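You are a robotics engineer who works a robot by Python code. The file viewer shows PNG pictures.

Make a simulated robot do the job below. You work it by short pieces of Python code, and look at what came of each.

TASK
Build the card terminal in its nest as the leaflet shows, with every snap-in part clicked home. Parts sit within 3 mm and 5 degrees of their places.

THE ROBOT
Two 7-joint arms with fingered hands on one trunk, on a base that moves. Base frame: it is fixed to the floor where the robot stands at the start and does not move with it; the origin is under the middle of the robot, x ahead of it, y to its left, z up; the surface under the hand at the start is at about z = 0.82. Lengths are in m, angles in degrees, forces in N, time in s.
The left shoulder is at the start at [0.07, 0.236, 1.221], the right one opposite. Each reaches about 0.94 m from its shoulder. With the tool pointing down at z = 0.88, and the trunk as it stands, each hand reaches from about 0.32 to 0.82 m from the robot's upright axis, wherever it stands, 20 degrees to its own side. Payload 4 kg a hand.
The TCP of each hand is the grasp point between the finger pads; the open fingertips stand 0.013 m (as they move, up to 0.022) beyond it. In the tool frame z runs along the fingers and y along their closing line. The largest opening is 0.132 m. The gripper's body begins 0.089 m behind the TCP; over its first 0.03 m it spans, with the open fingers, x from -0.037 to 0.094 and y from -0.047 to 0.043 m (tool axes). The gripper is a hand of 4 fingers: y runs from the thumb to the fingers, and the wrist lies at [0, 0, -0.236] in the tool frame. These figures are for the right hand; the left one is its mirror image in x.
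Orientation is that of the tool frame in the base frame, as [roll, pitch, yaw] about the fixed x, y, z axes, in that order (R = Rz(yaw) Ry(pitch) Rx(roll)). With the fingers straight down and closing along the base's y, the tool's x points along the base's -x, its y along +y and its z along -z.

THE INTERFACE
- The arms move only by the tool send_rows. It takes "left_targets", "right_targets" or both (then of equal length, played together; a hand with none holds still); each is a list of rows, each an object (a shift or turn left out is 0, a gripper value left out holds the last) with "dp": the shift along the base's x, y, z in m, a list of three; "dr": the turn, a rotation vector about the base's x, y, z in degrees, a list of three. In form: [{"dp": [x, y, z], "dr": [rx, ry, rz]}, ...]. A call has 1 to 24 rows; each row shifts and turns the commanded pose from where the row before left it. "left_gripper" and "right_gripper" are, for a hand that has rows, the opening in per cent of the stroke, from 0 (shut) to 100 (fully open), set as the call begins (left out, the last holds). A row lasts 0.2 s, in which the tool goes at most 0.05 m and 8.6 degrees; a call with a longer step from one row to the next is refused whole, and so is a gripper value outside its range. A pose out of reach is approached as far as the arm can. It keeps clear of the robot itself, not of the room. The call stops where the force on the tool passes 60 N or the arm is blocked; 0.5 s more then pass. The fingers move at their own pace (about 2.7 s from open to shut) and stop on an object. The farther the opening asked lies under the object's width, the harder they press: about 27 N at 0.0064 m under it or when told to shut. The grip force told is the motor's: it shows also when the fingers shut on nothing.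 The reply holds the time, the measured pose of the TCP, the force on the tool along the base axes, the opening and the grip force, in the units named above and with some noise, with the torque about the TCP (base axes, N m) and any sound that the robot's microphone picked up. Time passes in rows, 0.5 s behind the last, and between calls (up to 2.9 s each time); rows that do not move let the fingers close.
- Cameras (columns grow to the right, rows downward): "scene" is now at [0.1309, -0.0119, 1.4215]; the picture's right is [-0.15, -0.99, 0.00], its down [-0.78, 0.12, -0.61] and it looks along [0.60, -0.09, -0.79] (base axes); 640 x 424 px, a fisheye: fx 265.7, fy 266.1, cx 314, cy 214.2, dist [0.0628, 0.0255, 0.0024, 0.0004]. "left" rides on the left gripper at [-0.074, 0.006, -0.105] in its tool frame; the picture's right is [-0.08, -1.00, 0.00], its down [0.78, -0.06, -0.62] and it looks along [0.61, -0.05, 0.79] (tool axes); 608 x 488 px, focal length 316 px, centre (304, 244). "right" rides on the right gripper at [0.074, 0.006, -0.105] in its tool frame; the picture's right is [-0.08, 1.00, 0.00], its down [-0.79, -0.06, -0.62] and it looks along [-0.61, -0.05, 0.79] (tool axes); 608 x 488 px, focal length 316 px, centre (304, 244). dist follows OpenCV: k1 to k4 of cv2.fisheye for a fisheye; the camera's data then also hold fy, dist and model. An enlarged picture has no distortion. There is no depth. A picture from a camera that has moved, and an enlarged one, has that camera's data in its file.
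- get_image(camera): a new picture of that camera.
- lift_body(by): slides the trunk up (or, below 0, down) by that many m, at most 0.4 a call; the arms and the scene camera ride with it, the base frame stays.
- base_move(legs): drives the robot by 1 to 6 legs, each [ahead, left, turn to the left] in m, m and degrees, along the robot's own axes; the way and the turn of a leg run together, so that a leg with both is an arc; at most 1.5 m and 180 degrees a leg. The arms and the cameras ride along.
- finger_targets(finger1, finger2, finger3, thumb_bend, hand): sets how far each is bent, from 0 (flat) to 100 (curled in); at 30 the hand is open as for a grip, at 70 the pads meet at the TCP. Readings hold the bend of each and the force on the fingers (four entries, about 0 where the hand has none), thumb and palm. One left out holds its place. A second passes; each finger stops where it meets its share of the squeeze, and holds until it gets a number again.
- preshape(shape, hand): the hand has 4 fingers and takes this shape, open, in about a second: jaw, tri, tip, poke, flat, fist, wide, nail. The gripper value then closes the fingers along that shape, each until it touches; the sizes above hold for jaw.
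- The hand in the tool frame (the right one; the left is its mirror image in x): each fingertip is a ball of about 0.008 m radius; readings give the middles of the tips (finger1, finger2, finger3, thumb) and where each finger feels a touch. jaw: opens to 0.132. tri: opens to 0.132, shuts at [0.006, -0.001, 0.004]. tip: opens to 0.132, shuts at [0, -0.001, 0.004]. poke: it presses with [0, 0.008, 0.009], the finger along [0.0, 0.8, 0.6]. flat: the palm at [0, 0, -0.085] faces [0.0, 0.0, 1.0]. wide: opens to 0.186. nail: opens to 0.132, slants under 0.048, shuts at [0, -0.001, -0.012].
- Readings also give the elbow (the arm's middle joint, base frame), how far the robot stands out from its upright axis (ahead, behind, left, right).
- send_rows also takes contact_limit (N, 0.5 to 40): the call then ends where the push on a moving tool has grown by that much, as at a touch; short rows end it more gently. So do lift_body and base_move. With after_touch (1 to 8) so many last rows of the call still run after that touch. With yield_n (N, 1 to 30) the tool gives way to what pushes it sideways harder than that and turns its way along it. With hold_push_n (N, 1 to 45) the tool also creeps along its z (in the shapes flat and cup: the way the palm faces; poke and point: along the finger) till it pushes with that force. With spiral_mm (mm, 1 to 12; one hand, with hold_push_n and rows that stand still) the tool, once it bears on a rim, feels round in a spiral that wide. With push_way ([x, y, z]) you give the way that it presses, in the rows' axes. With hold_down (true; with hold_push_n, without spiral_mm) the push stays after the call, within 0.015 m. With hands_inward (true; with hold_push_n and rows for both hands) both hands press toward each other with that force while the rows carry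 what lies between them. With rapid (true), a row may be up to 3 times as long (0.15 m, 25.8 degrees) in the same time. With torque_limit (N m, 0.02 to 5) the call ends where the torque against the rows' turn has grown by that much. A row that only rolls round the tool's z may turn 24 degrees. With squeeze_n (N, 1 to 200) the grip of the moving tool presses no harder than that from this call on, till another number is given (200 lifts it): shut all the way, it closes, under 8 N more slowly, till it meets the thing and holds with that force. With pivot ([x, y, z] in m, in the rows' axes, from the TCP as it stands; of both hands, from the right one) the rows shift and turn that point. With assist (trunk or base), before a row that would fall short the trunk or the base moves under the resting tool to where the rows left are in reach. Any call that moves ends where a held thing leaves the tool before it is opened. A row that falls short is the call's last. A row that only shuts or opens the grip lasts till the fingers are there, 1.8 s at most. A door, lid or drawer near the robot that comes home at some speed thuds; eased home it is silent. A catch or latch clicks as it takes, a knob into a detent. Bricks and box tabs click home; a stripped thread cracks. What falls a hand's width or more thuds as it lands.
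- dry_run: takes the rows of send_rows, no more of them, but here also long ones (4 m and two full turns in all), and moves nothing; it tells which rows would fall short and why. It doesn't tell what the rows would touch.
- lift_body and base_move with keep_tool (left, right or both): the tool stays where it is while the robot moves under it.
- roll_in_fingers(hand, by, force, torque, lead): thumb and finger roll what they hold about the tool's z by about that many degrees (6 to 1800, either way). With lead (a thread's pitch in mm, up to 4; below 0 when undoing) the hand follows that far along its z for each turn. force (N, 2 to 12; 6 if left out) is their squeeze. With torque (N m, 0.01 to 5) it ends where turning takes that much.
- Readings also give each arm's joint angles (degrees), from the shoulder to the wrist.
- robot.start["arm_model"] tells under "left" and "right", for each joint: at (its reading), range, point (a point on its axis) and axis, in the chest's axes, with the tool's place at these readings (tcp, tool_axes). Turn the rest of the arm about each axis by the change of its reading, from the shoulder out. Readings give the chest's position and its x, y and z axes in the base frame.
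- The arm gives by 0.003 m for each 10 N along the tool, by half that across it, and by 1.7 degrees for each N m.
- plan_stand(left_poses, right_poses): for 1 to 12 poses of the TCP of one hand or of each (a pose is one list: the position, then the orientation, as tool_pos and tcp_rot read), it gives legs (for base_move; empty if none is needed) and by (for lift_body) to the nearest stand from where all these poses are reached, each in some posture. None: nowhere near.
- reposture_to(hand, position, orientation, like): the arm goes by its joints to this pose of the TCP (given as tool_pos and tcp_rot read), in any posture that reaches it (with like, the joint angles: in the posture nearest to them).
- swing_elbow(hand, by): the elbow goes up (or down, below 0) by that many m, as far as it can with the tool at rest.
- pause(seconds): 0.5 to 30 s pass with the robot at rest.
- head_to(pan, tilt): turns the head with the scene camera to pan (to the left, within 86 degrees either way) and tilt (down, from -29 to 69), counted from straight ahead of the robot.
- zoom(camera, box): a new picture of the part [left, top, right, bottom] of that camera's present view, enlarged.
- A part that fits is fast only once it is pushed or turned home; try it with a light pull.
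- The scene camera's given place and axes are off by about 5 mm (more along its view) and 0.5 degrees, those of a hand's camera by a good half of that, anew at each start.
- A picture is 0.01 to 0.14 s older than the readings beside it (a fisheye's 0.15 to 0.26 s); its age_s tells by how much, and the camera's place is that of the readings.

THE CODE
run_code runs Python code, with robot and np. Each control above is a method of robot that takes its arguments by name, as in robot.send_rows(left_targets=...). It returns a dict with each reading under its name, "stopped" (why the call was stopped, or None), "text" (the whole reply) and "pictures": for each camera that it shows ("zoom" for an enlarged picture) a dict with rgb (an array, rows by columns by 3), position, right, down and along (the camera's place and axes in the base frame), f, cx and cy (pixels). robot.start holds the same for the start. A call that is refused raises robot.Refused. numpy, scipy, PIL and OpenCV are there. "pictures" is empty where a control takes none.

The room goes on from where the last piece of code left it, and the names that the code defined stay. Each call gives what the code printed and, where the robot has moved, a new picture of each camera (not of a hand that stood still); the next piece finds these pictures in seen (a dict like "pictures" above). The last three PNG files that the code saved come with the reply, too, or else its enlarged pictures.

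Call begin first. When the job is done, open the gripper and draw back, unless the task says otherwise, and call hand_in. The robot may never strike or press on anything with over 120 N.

Request:
begin()

```text
The code runs in /workdir/runs/start0.
time: 0.0
left_tool_pos: [0.4632, 0.1456, 1.1125]
left_tcp_rot: [-180.0, -0.1, 180.0]
left_wrist_force: [-1.0, 0.8, 0.4]
left_wrist_torque: [0.03, 0.02, 0.01]
left_grip_width: 0.1318
left_gripper_force: 0.1
left_shape: jaw
left_bend: [30.0, 30.0, 30.0, 30.0]
left_finger forces: [0.0, 0.1, 0.0, 0.0, 0.1, 0.1]
left_fingertips: [[-0.0232, 0.0736, 0.0051], [0.0004, 0.0739, 0.0053], [0.0229, 0.0736, 0.0055], [-0.0002, -0.0757, 0.0039]]
left_joint angles: [132.9, 32.0, -107.7, 111.7, -82.9, 35.4, -103.7]
left_elbow: [0.305, 0.3952, 1.4231]
right_tool_pos: [0.4921, -0.2664, 1.0993]
right_tcp_rot: [179.9, 0.0, 179.9]
right_wrist_force: [0.4, -1.2, 0.4]
right_wrist_torque: [-0.02, 0.02, 0.01]
right_grip_width: 0.1318
right_gripper_force: 0.0
right_shape: jaw
right_bend: [30.0, 30.0, 30.0, 30.0]
right_finger forces: [0.0, 0.1, 0.0, 0.0, 0.0, 0.0]
right_fingertips: [[0.0224, 0.0745, 0.0046], [0.0006, 0.0738, 0.0053], [-0.022, 0.0745, 0.0057], [0.0004, -0.075, 0.0041]]
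right_joint angles: [-27.8, 146.4, 35.6, 110.6, -62.5, 40.9, 62.6]
right_elbow: [0.2323, -0.4161, 1.4764]
trunk travel left (down, up): [-0.7, 0.24]
robot x, y, heading: [-0.0021, 0.0002, -0.1]
stands out: [0.563, 0.288, 0.467, 0.495]
chest position: [0.0036, -0.0001, 1.2202]
chest axes: [[1.0, 0.0, -0.0032], [0.0, 1.0, 0.0003], [0.0032, -0.0003, 1.0]]
head pan, tilt: [-8.5, 52.1]
at 0 s; pictures: scene, right, left
```

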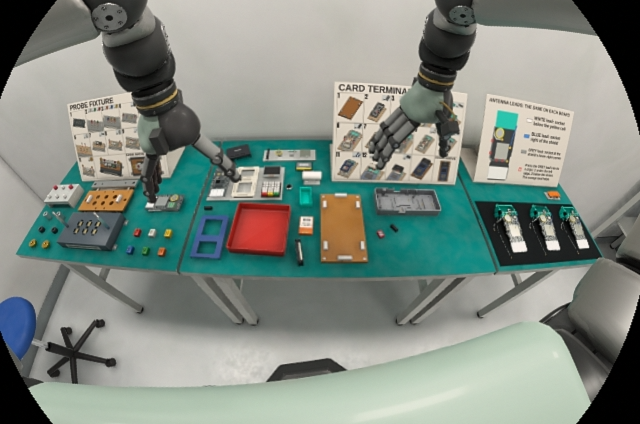

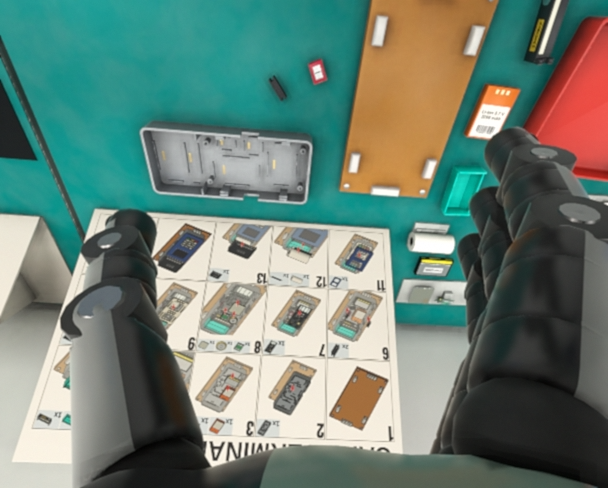

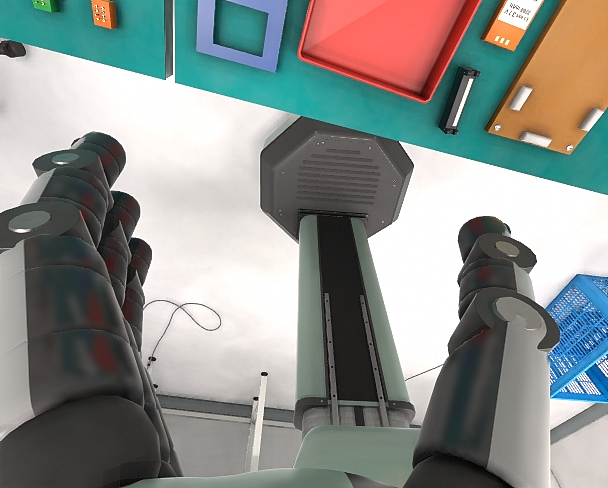

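```python
import numpy as np, cv2
from PIL import Image
print(robot.start.keys())
print(robot.start['arm_model'])
def save(img,name): Image.fromarray(np.asarray(img).astype(np.uint8)).save(name)
z=robot.zoom(camera='scene',box=[325,75,475,190]); print(z['text']); save(z['pictures']['zoom']['rgb'],'a.png')
z=robot.zoom(camera='scene',box=[185,135,345,270]); save(z['pictures']['zoom']['rgb'],'b.png')
z=robot.zoom(camera='right',box=[0,190,420,480]); save(z['pictures']['zoom']['rgb'][::-1,::-1],'c.png')
print({k:v for k,v in z['pictures']['zoom'].items() if k!='rgb'}, z['pictures']['zoom']['rgb'].shape)
```

```text
dict_keys(['stopped', 'text', 'time', 'left_tool_pos', 'left_tcp_rot', 'left_wrist_force', 'left_wrist_torque', 'left_grip_width', 'left_gripper_force', 'left_shape', 'left_bend', 'left_finger forces', 'left_fingertips', 'left_joint angles', 'left_elbow', 'right_tool_pos', 'right_tcp_rot', 'right_wrist_force', 'right_wrist_torque', 'right_grip_width', 'right_gripper_force', 'right_shape', 'right_bend', 'right_finger forces', 'right_fingertips', 'right_joint angles', 'right_elbow', 'trunk travel left (down, up)', 'robot x, y, heading', 'stands out', 'chest position', 'chest axes', 'head pan, tilt', 'pictures', 'arm_model'])
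{'left': {'at': [132.87, 32.02, -107.66, 111.71, -82.89, 35.4, -103.75], 'range': [[-66.0, 170.0], [-23.0, 147.0], [-147.0, 147.0], [2.0, 144.0], [-84.0, 84.0], [-115.0, 115.0], [-172.0, 172.0]], 'point': [[0.066, 0.1626, 0.0004], [0.066, 0.2359, 0.0004], [0.1306, 0.2911, 0.0607], [0.2993, 0.3947, 0.2053], [0.4099, 0.1355, 0.1958], [0.4544, 0.1464, 0.132], [0.4546, 0.1464, 0.077]], 'axis': [[0.0, -1.0, 0.0003], [-0.6827, 0.0002, 0.7307], [-0.6196, -0.5303, -0.5787], [0.533, 0.257, -0.8061], [-0.7888, -0.1938, -0.5833], [-0.2378, 0.9713, -0.0012], [-0.005, 0.0, 1.0]], 'slides': [False, False, False, False, False, False, False], 'tcp': [0.4556, 0.1464, -0.1043], 'tool_axes': [[-1.0, -0.0002, -0.005], [-0.0002, 1.0, 0.0], [0.005, 0.0, -1.0]]}, 'right': {'at': [-27.81, 146.39, 35.62, 110.6, -62.52, 40.9, 62.64], 'range': [[-66.0, 170.0], [-23.0, 147.0], [-147.0, 147.0], [2.0, 144.0], [-84.0, 84.0], [-115.0, 115.0], [-172.0, 172.0]], 'point': [[0.066, -0.1619, 0.0005], [0.066, -0.2352, 0.0006], [0.1063, -0.2928, 0.0775], [0.2275, -0.4121, 0.2541], [0.4385, -0.2413, 0.178], [0.4844, -0.2649, 0.119], [0.4848, -0.265, 0.064]], 'axis': [[0.0, -1.0, 0.0003], [-0.886, 0.0001, 0.4637], [0.3862, -0.5533, 0.738], [-0.3074, 0.6772, 0.6685], [0.6675, -0.3473, 0.6587], [0.4598, 0.888, 0.0022], [0.0057, -0.0005, -1.0]], 'slides': [False, False, False, False, False, False, False], 'tcp': [0.4858, -0.265, -0.1174], 'tool_axes': [[-1.0, 0.0003, -0.0057], [0.0003, 1.0, -0.0005], [0.0057, -0.0005, -1.0]]}}
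3.51 times; it has an f, cx and cy of its own
{'position': array([ 0.4182, -0.2597,  1.2048]), 'right': array([0.0771, 0.9971, 0.0013]), 'down': array([ 0.7855, -0.0615,  0.6157]), 'along': array([ 0.614 , -0.0464, -0.7879]), 'f': 456.8, 'cx': 440.1, 'cy': 134.8, 'age_s': 0.04} (488, 608, 3)
at 0 s; pictures: a.png, b.png, c.png
```

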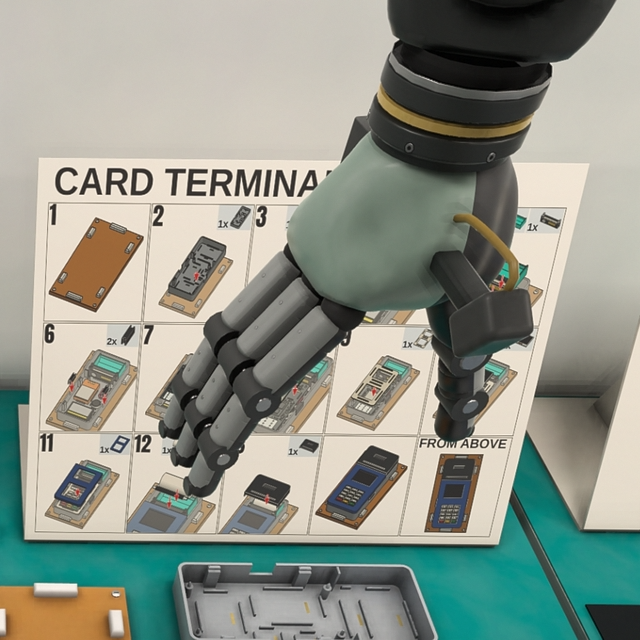

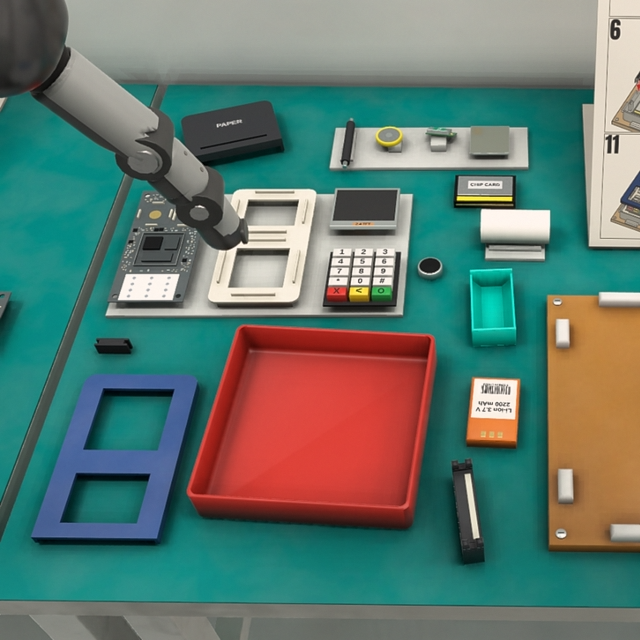

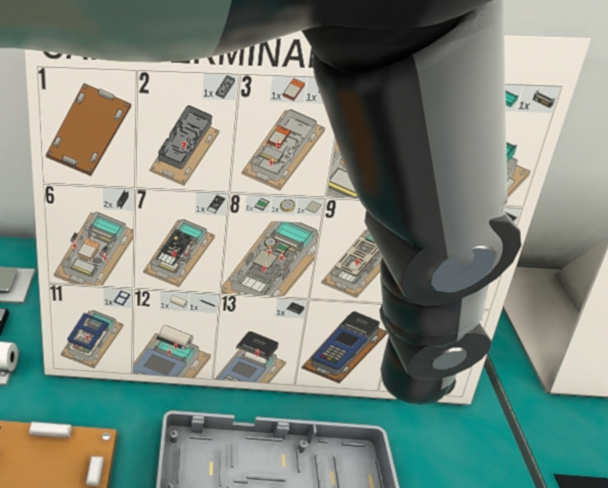

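```python
from scipy.spatial.transform import Rotation as Rot
S={'r':robot.start}
def upd(r):
    S['r']=r
    return r
def Rm(rpy): return Rot.from_euler('xyz',rpy,degrees=True).as_matrix()
def rpy(R): return Rot.from_matrix(R).as_euler('xyz',degrees=True)
def pos(h): return np.array(S['r'][h+'_tool_pos'])
def rot(h): return Rm(S['r'][h+'_tcp_rot'])
CMD={}
for h in ('left','right'): CMD[h]=[pos(h),rot(h)]
def mkrows(p0,R0,p1,R1,step=0.04,ang=8.0,nmin=1):
    dp=np.array(p1)-p0
    rv=Rot.from_matrix(R1@R0.T).as_rotvec(degrees=True)
    n=max(nmin,int(np.ceil(np.linalg.norm(dp)/step)),int(np.ceil(np.linalg.norm(rv)/ang)))
    return [{'dp':(dp/n).tolist(),'dr':(rv/n).tolist()} for _ in range(n)]
def brief(h,r=None):
    r=r or S['r']
    print(h,'t',r['time'],'p',r[h+'_tool_pos'],'rot',r[h+'_tcp_rot'],'F',r[h+'_wrist_force'],'w',r[h+'_grip_width'],'gf',r[h+'_gripper_force'],'stop',r['stopped'])
def move(h,p=None,R=None,step=0.04,ang=8.0,grip=None,quiet=False,**kw):
    p0,R0=pos(h),rot(h)
    p=p0 if p is None else np.array(p,float); R=R0 if R is None else R
    rows=mkrows(p0,R0,p,R,step,ang)
    while rows:
        a={h+'_targets':rows[:24]}; rows=rows[24:]
        if grip is not None: a[h+'_gripper']=grip
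        r=upd(robot.send_rows(**a,**kw))
        if r['stopped']: break
    if not quiet: brief(h)
    return r
r=move('right',[0.33,-0.42,1.15]); print(r['text'])
r=move('left',[0.33,0.36,1.15])
r=upd(robot.head_to(pan=-22,tilt=40)); print(r['text'])
```

```text
right t 2.5 p [0.3278, -0.4188, 1.152] rot [179.9, -0.1, 179.9] F [0.1, 0.6, -0.9] w 0.1318 gf 0.1 stop None
time: 2.5
left_tool_pos: [0.4631, 0.1451, 1.1126]
left_tcp_rot: [179.9, -0.1, 180.0]
left_wrist_force: [0.3, -0.8, 0.0]
left_wrist_torque: [0.02, 0.0, 0.0]
left_grip_width: 0.1318
left_gripper_force: 0.0
left_shape: jaw
left_bend: [30.0, 30.0, 30.0, 30.0]
left_finger forces: [0.1, 0.0, 0.1, 0.0, 0.0, 0.0]
left_fingertips: [[-0.0232, 0.0736, 0.0051], [0.0004, 0.0739, 0.0053], [0.0229, 0.0736, 0.0055], [-0.0002, -0.0757, 0.0039]]
left_joint angles: [132.8, 31.9, -107.8, 111.4, -82.9, 35.4, -104.0]
left_elbow: [0.305, 0.3952, 1.4231]
right_tool_pos: [0.3278, -0.4188, 1.152]
right_tcp_rot: [179.9, -0.1, 179.9]
right_wrist_force: [0.1, 0.6, -0.9]
right_wrist_torque: [0.0, 0.02, -0.03]
right_grip_width: 0.1318
right_gripper_force: 0.1
right_shape: jaw
right_bend: [30.0, 30.0, 30.0, 30.0]
right_finger forces: [0.0, 0.1, 0.0, 0.1, 0.0, 0.0]
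right_fingertips: [[0.0224, 0.0745, 0.0046], [0.0006, 0.0738, 0.0053], [-0.022, 0.0745, 0.0057], [0.0004, -0.075, 0.0041]]
right_joint angles: [16.3, 135.8, 1.5, 127.0, -75.1, 46.8, 37.2]
right_elbow: [0.0309, -0.4755, 1.471]
right joints allow a turn about the tool's z of: [130.0, -210.0]
trunk travel left (down, up): [-0.7, 0.24]
robot x, y, heading: [-0.0021, 0.0002, -0.1]
stands out: [0.563, 0.288, 0.466, 0.561]
chest position: [0.0038, -0.0015, 1.2198]
chest axes: [[1.0, 0.0, -0.0024], [0.0001, 1.0, 0.0007], [0.0024, -0.0007, 1.0]]
head pan, tilt: [-8.5, 52.1]
left t 4.2 p [0.3608, 0.3121, 1.1402] rot [-180.0, -0.2, 180.0] F [0.5, -0.7, -1.4] w 0.1318 gf 0.1 stop None
time: 5.4
left_tool_pos: [0.36, 0.3126, 1.1419]
left_tcp_rot: [-180.0, -0.1, 180.0]
left_wrist_force: [-0.1, 0.4, -0.2]
left_wrist_torque: [0.03, 0.01, -0.01]
left_grip_width: 0.1318
left_gripper_force: 0.0
left_shape: jaw
left_bend: [30.0, 30.0, 30.0, 30.0]
left_finger forces: [0.0, 0.0, 0.1, 0.0, 0.1, 0.0]
left_fingertips: [[-0.0232, 0.0736, 0.0051], [0.0004, 0.0739, 0.0053], [0.0229, 0.0736, 0.0055], [-0.0002, -0.0757, 0.0039]]
left_joint angles: [169.2, 54.0, -137.9, 130.1, -84.5, 44.1, -120.6]
left_elbow: [0.1345, 0.5035, 1.4327]
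right_tool_pos: [0.3268, -0.4179, 1.1514]
right_tcp_rot: [179.9, -0.1, 179.9]
right_wrist_force: [0.3, 0.3, 0.7]
right_wrist_torque: [0.01, 0.01, -0.02]
right_grip_width: 0.1318
right_gripper_force: 0.0
right_shape: jaw
right_bend: [30.0, 30.0, 30.0, 30.0]
right_finger forces: [0.0, 0.0, 0.0, 0.1, 0.1, 0.0]
right_fingertips: [[0.0224, 0.0745, 0.0046], [0.0006, 0.0738, 0.0053], [-0.022, 0.0745, 0.0057], [0.0004, -0.075, 0.0041]]
right_joint angles: [16.1, 135.9, 1.6, 126.8, -75.1, 46.8, 37.2]
right_elbow: [0.0284, -0.4753, 1.4707]
trunk travel left (down, up): [-0.7, 0.24]
robot x, y, heading: [-0.0021, 0.0002, -0.1]
stands out: [0.461, 0.288, 0.584, 0.56]
chest position: [0.0025, -0.0017, 1.2197]
chest axes: [[1.0, 0.0, -0.0018], [0.0, 1.0, 0.0002], [0.0018, -0.0002, 1.0]]
head pan, tilt: [-22.0, 40.0]
at 5 s; pictures: scene, right, left
```

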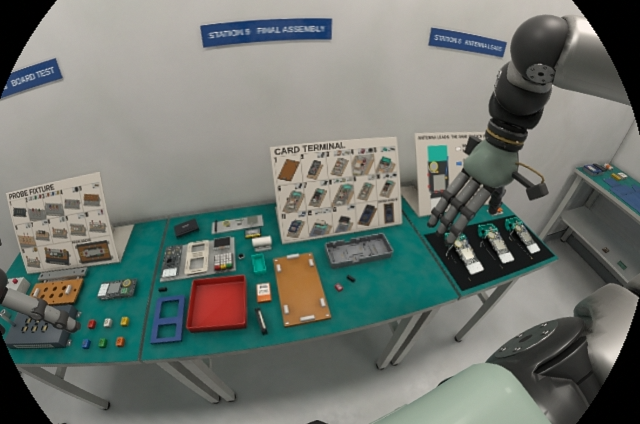

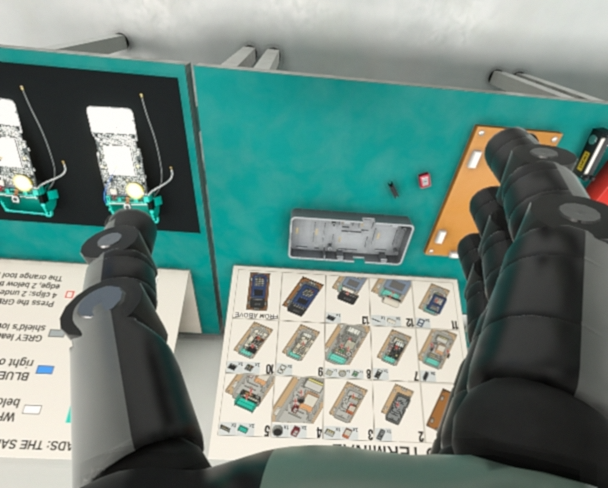

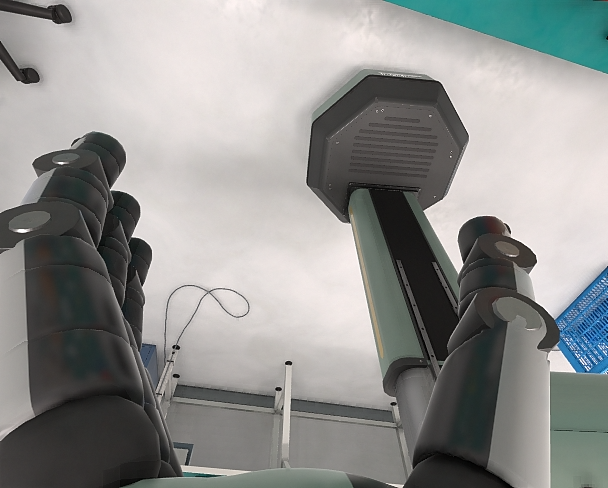

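```python
def zoom(cam,box,name=None,flip=False):
    z=robot.zoom(camera=cam,box=[int(b) for b in box]); P=z['pictures']['zoom']
    if name: save(P['rgb'][::-1,::-1] if flip else P['rgb'],name)
    return P
P=zoom('scene',[268,132,408,248],'a.png')
P=zoom('scene',[272,146,342,216],'b.png')
P=zoom('scene',[332,142,402,212],'c.png')
```

```text
at 5 s; pictures: a.png, b.png, c.png
```

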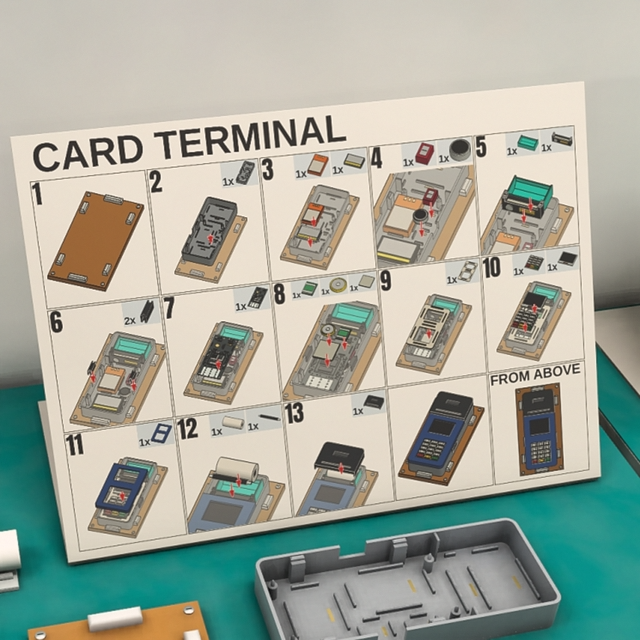

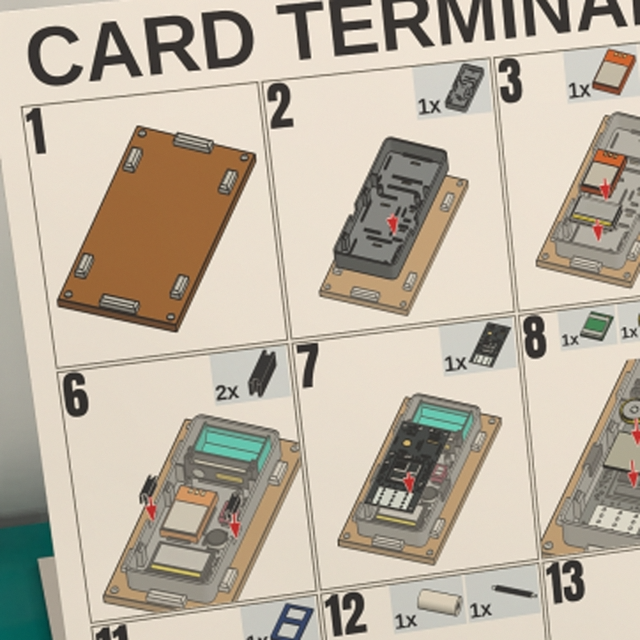

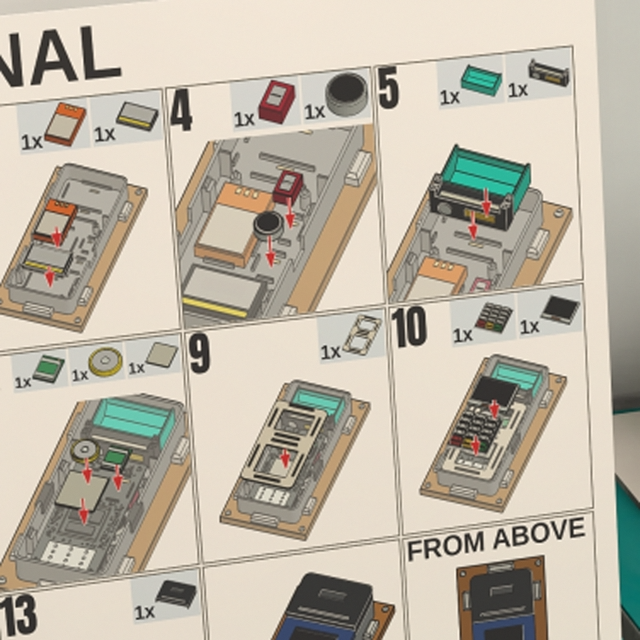

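```python
def ray(P,u,v):
    if P.get('model') and 'dist' in P and P['dist'] is not None:
        K=np.array([[P['f'],0,P['cx']],[0,P.get('fy',P['f']),P['cy']],[0,0,1.]])
        x,y=cv2.fisheye.undistortPoints(np.array([[[u,v]]],float),K,np.array(P['dist'],float))[0,0]
    else:
        x,y=(u-P['cx'])/P['f'],(v-P['cy'])/P['f']
    d=np.array(P['along'])+x*np.array(P['right'])+y*np.array(P['down'])
    return np.array(P['position']),d/np.linalg.norm(d)
def hit(P,u,v,z=0.82):
    o,d=ray(P,u,v); return o+d*(z-o[2])/d[2]
def proj(P,X):
    X=np.asarray(X,float); D=X-np.array(P['position'])
    x=D@np.array(P['right']);y=D@np.array(P['down']);zz=D@np.array(P['along'])
    if P.get('model') and P.get('dist') is not None:
        r=np.hypot(x,y); th=np.arctan2(r,zz); k=P['dist']
        td=th*(1+k[0]*th**2+k[1]*th**4+k[2]*th**6+k[3]*th**8)
        return np.stack([P['cx']+P['f']*td*x/np.maximum(r,1e-9),P['cy']+P.get('fy',P['f'])*td*y/np.maximum(r,1e-9)],-1)
    return np.stack([P['cx']+P['f']*x/zz,P['cy']+P['f']*y/zz],-1)
def tri(obs):
    A=np.zeros((3,3));b=np.zeros(3)
    for P,u,v in obs:
        o,d=ray(P,u,v); M=np.eye(3)-np.outer(d,d); A+=M;b+=M@o
    X=np.linalg.solve(A,b)
    return X,[np.round(proj(P,X)-[u,v],1).tolist() for P,u,v in obs]
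np.set_printoptions(precision=4,suppress=True,linewidth=160)
print({k:v for k,v in seen['scene'].items() if k!='rgb'})
print({k:v for k,v in seen['right'].items() if k!='rgb'})
P0=robot.start['pictures']['right']; P1=seen['right']; Ps=seen['scene']
print(tri([(P0,93,209),(P1,233,266),(Ps,403,222)]))
print(tri([(P0,389,229),(P1,457,280),(Ps,282,243)]))
print(tri([(P0,13,461),(P1,208,459),(Ps,397,137)]))
print(hit(Ps,270,146,1.0))
```

```text
{'position': array([ 0.1339, -0.0331,  1.4386]), 'right': array([-0.3748, -0.9271,  0.0005]), 'down': array([-0.5978,  0.2412, -0.7644]), 'along': array([ 0.7086, -0.2868, -0.6447]), 'f': 265.7, 'cx': 314.0, 'cy': 214.2, 'fy': 266.1, 'dist': array([0.0628, 0.0255, 0.0024, 0.0004]), 'model': 'fisheye', 'age_s': 0.198}
{'position': array([ 0.2538, -0.4119,  1.257 ]), 'right': array([0.0778, 0.997 , 0.0005]), 'down': array([ 0.7849, -0.0615,  0.6164]), 'along': array([ 0.6146, -0.0475, -0.7874]), 'f': 315.6, 'cx': 304.0, 'cy': 244.0, 'age_s': 0.039}
(array([ 0.6263, -0.5664,  0.8385]), [[-1.7, 3.3], [1.1, 2.5], [0.7, 2.6]])
(array([ 0.6964, -0.1562,  0.833 ]), [[0.4, 3.5], [0.7, 1.4], [1.0, 2.3]])
(array([ 0.786 , -0.599 ,  1.0842]), [[0.2, 3.8], [-1.1, 0.8], [0.1, 1.3]])
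[ 1.0523 -0.2236  1.    ]
at 5 s; pictures: none, as the robot has not moved
```

```python
CAMP={'right':np.array([0.074,0.006,-0.105]),'left':np.array([-0.074,0.006,-0.105])}
CAMA={'right':np.array([-0.61,-0.05,0.79]),'left':np.array([0.61,-0.05,0.79])}
Rz=lambda a: Rot.from_euler('z',a,degrees=True).as_matrix()
Ry=lambda a: Rot.from_euler('y',a,degrees=True).as_matrix()
Rx=lambda a: Rot.from_euler('x',a,degrees=True).as_matrix()
DOWN=Rm([180,0,180])
def campose(h,target,R,dist):
    a=R@CAMA[h]; a/=np.linalg.norm(a)
    return np.array(target)-dist*a-R@CAMP[h]
r=upd(robot.preshape(shape='wide',hand='right'))
R=Rz(-6)@Ry(-22)@DOWN
p=campose('right',[0.745,-0.375,0.96],R,0.30); print(p,R@CAMA['right'])
r=move('right',p,R)
```

```text
[ 0.5961 -0.3503  1.0417] [ 0.8516 -0.1398 -0.504 ]
right t 8.9 p [0.6009, -0.3526, 1.0405] rot [180.0, 22.0, 174.0] F [-0.1, -0.4, 0.3] w 0.1855 gf 0.0 stop None
at 9 s; pictures: scene, right
```

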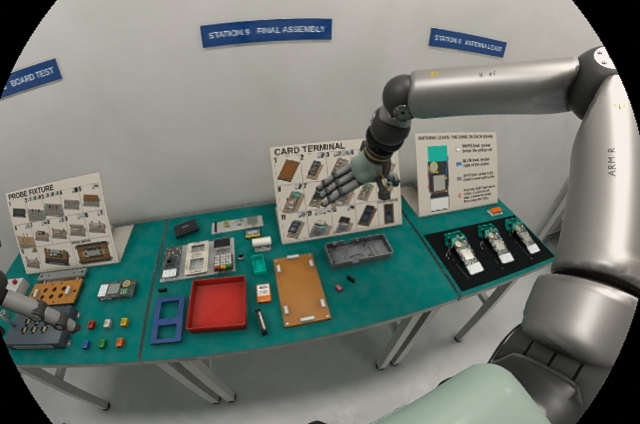

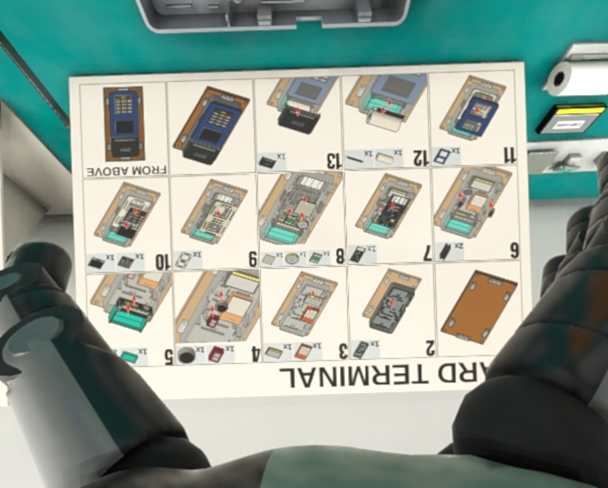

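```python
cells={1:(436,262,524,358),2:(348,265,436,361),3:(261,267,349,364),4:(174,269,262,366),5:(86,271,175,368),
6:(432,166,522,263),7:(345,169,434,266),8:(258,171,347,268),9:(170,174,260,270),10:(82,177,172,272),
11:(428,69,518,167),12:(341,72,431,170),13:(254,75,344,172),14:(166,79,256,175),15:(79,82,169,178)}
LEAF={}
for k,b in cells.items():
    P=zoom('right',b); LEAF[k]=P['rgb'][::-1,::-1]
print(LEAF[2].shape)
def up(img,s): return cv2.resize(np.ascontiguousarray(img),None,fx=s,fy=s,interpolation=cv2.INTER_CUBIC)
for k,n in zip((2,3,4),'abc'): save(up(LEAF[k],1.7),n+'.png')
```

```text
(488, 608, 3)
at 9 s; pictures: a.png, b.png, c.png
```

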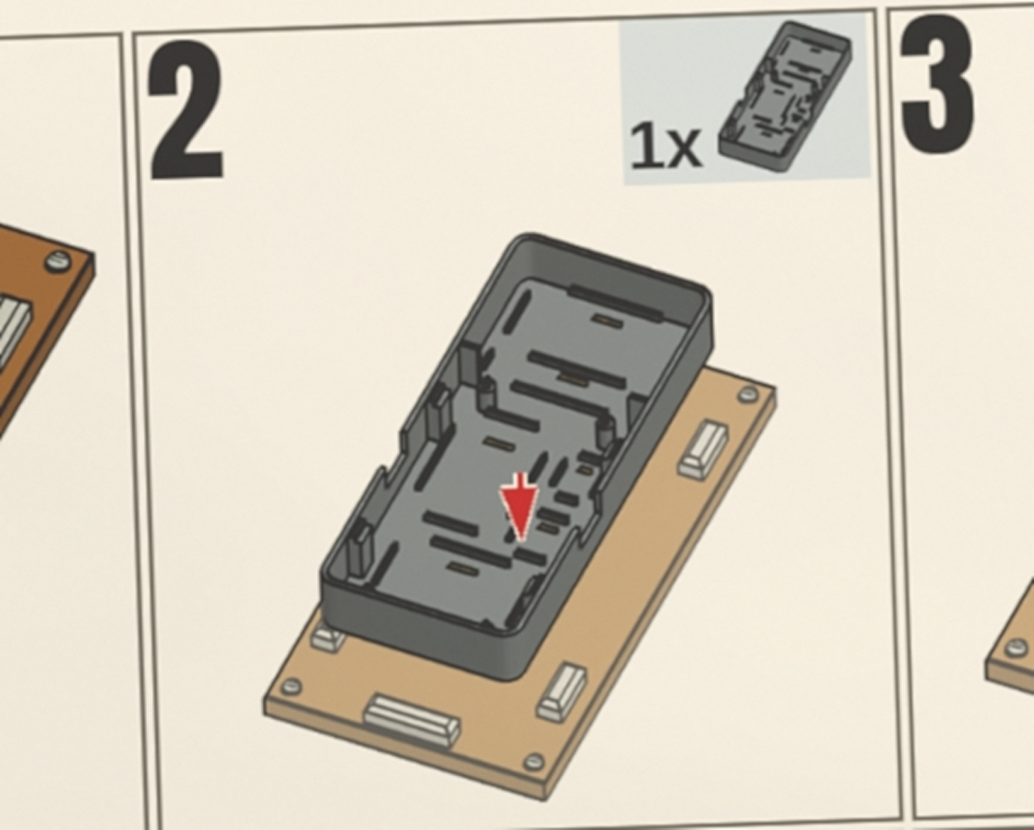

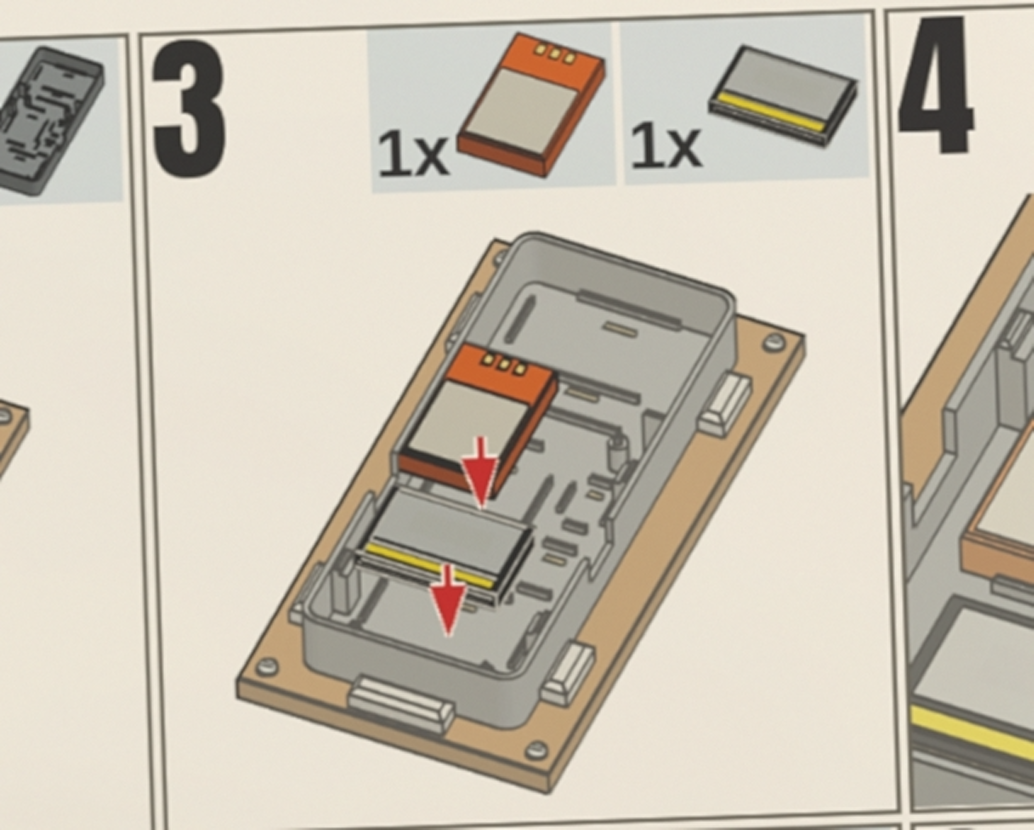

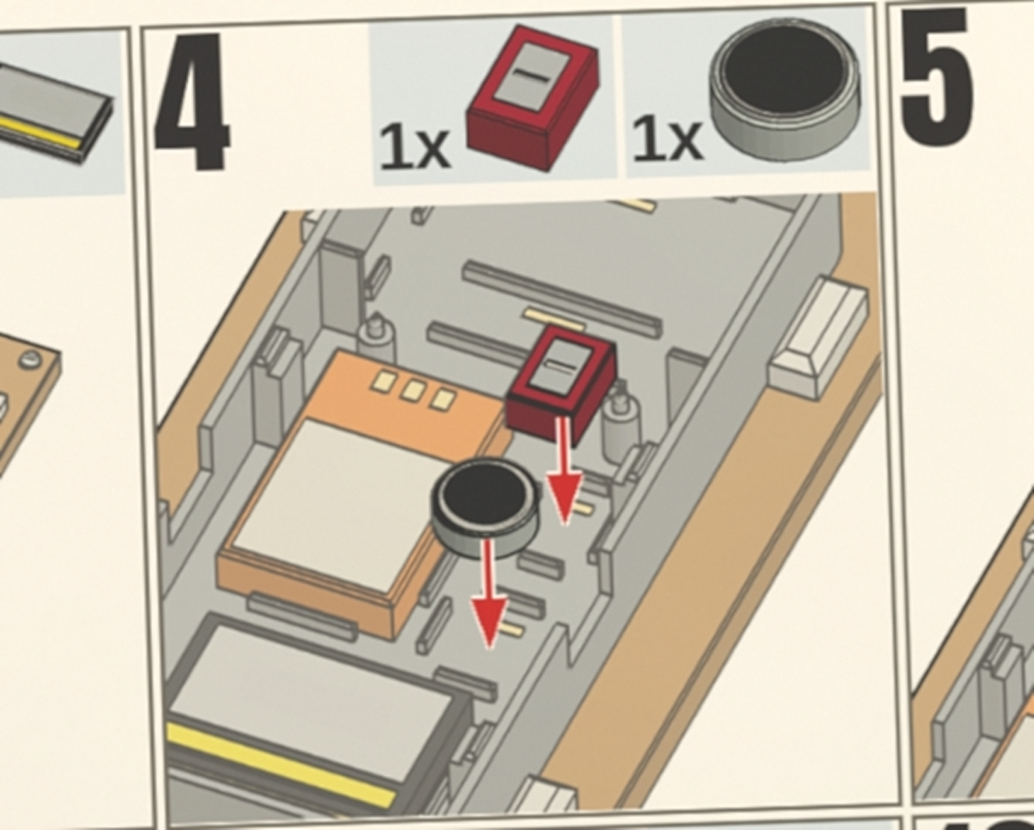

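```python
for k,n in zip((5,6,7),'abc'): save(up(LEAF[k],1.7),n+'.png')
```

```text
at 9 s; pictures: a.png, b.png, c.png
```

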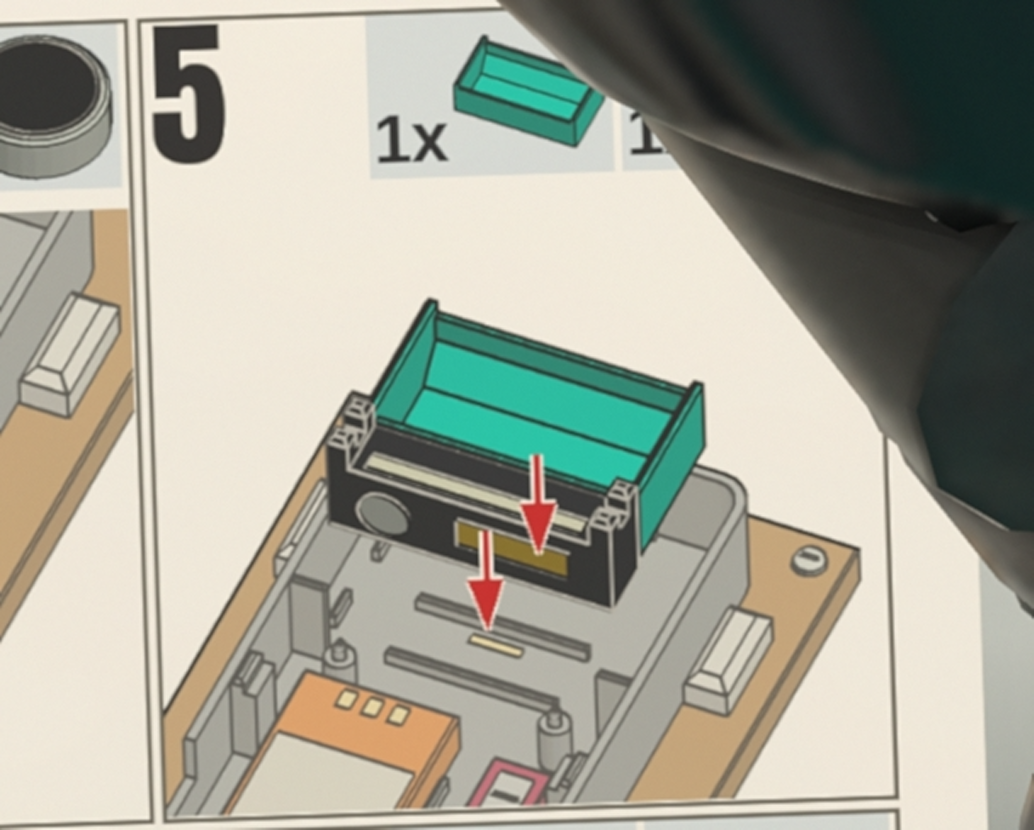

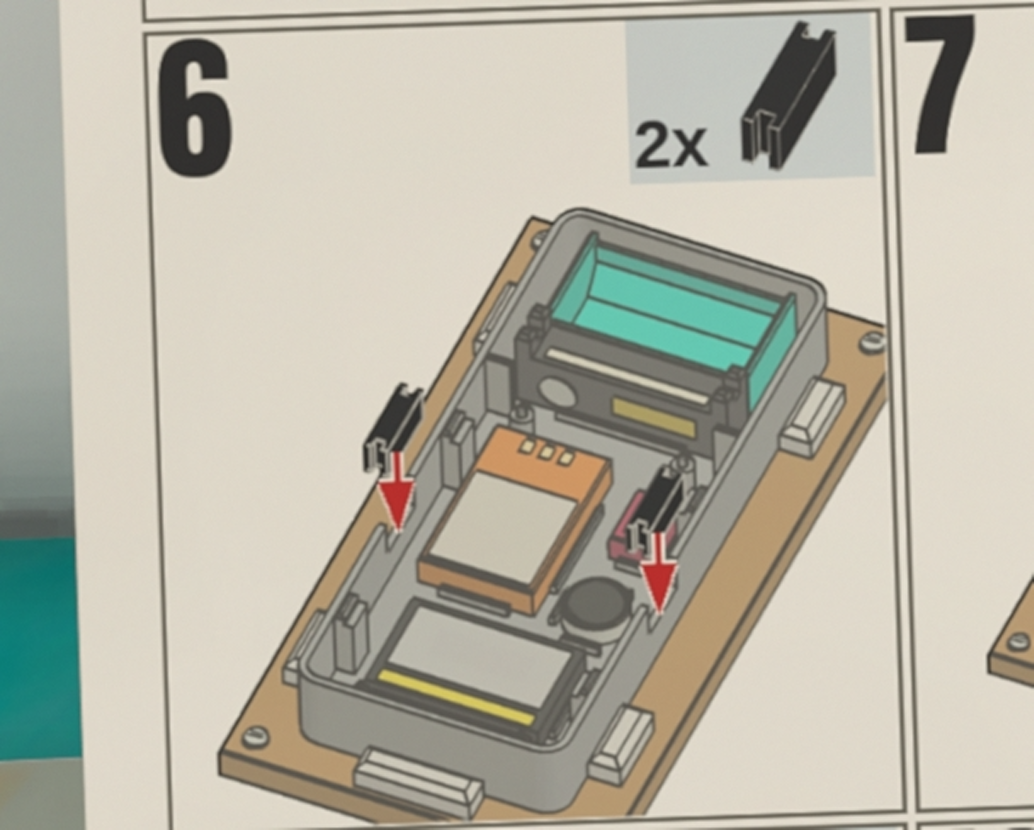

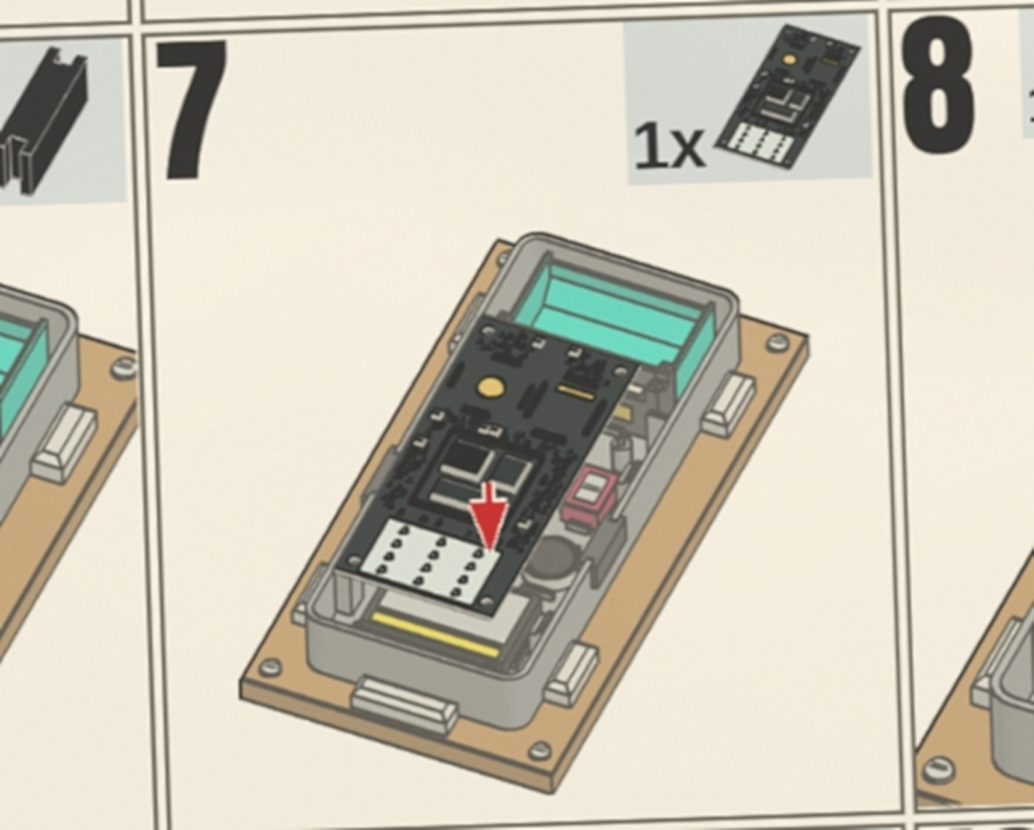

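```python
for k,n in zip((8,9,10),'abc'): save(up(LEAF[k],1.7),n+'.png')
```

```text
at 9 s; pictures: a.png, b.png, c.png
```

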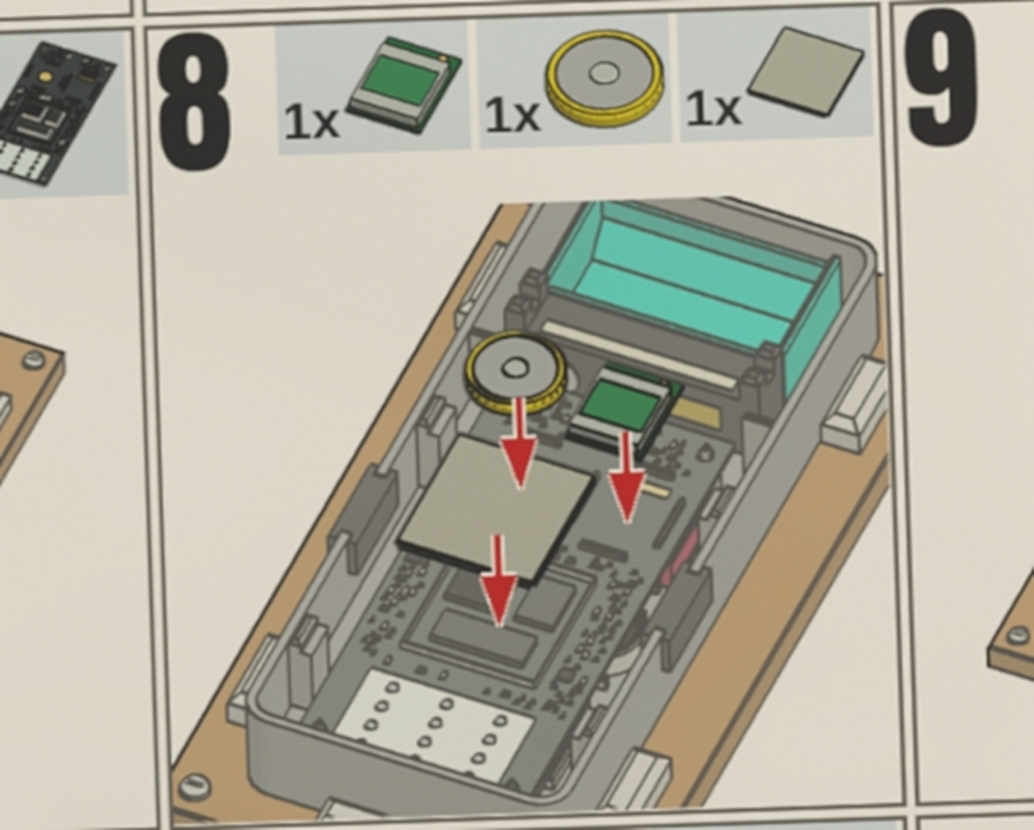

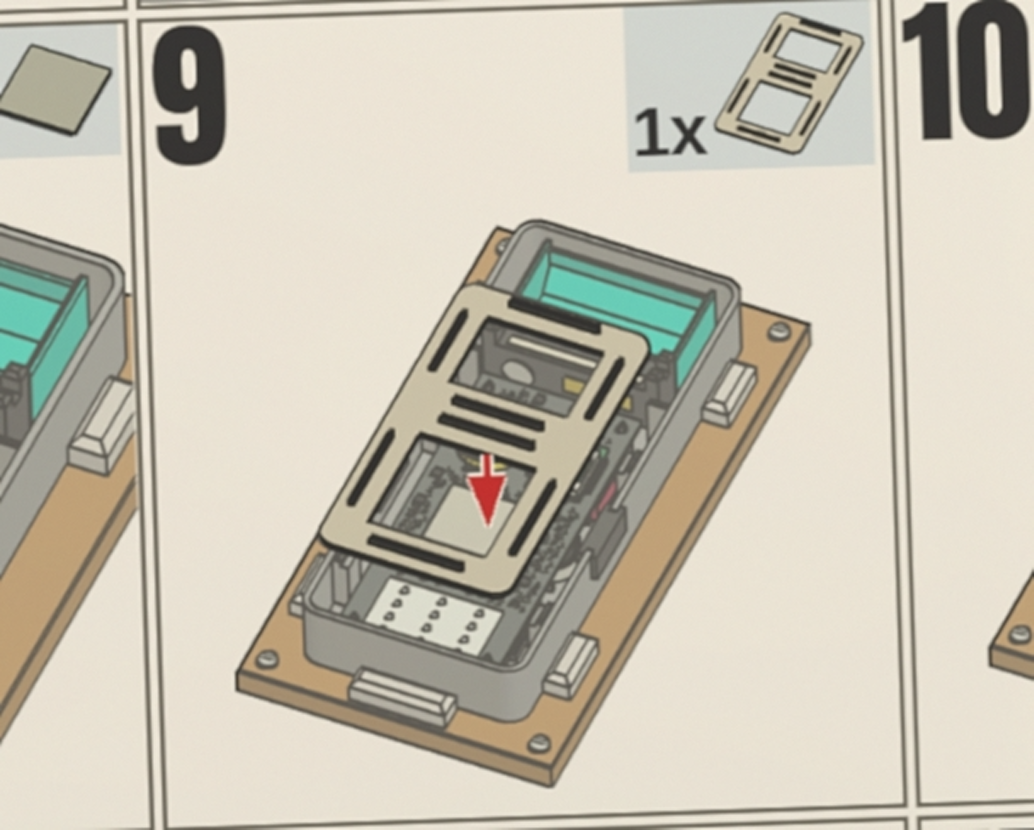

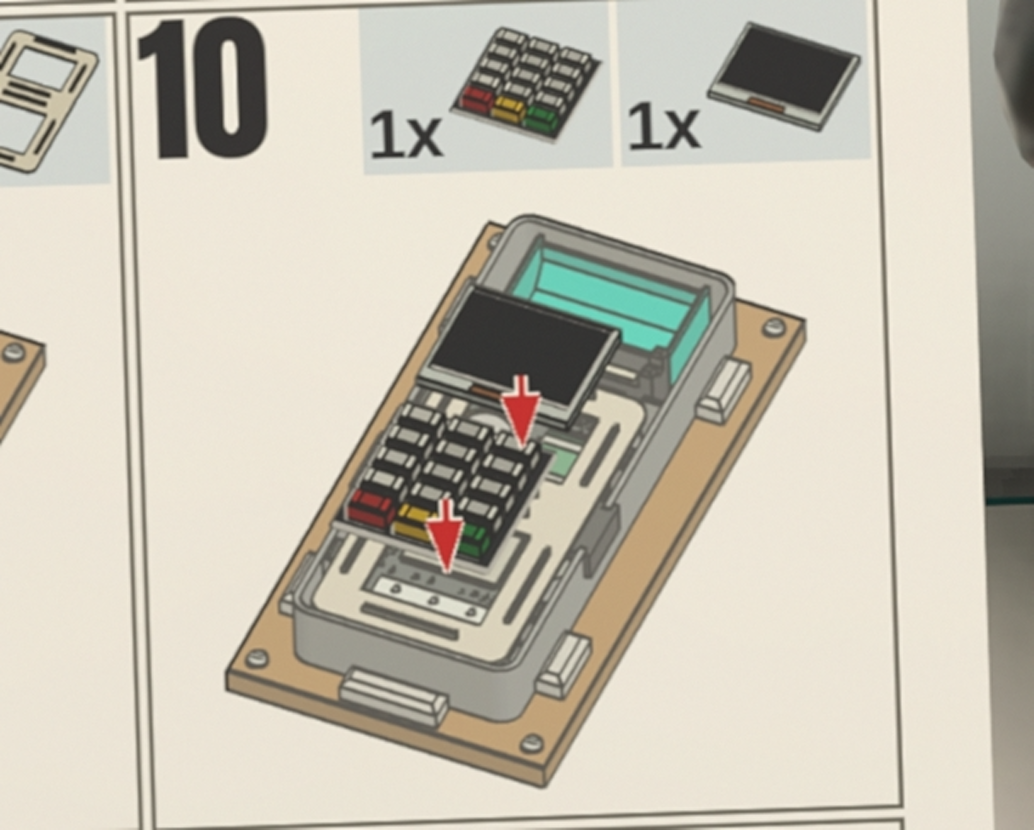

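```python
for k,n in zip((11,12,13),'abc'): save(up(LEAF[k],1.7),n+'.png')
```

```text
at 9 s; pictures: a.png, b.png, c.png
```

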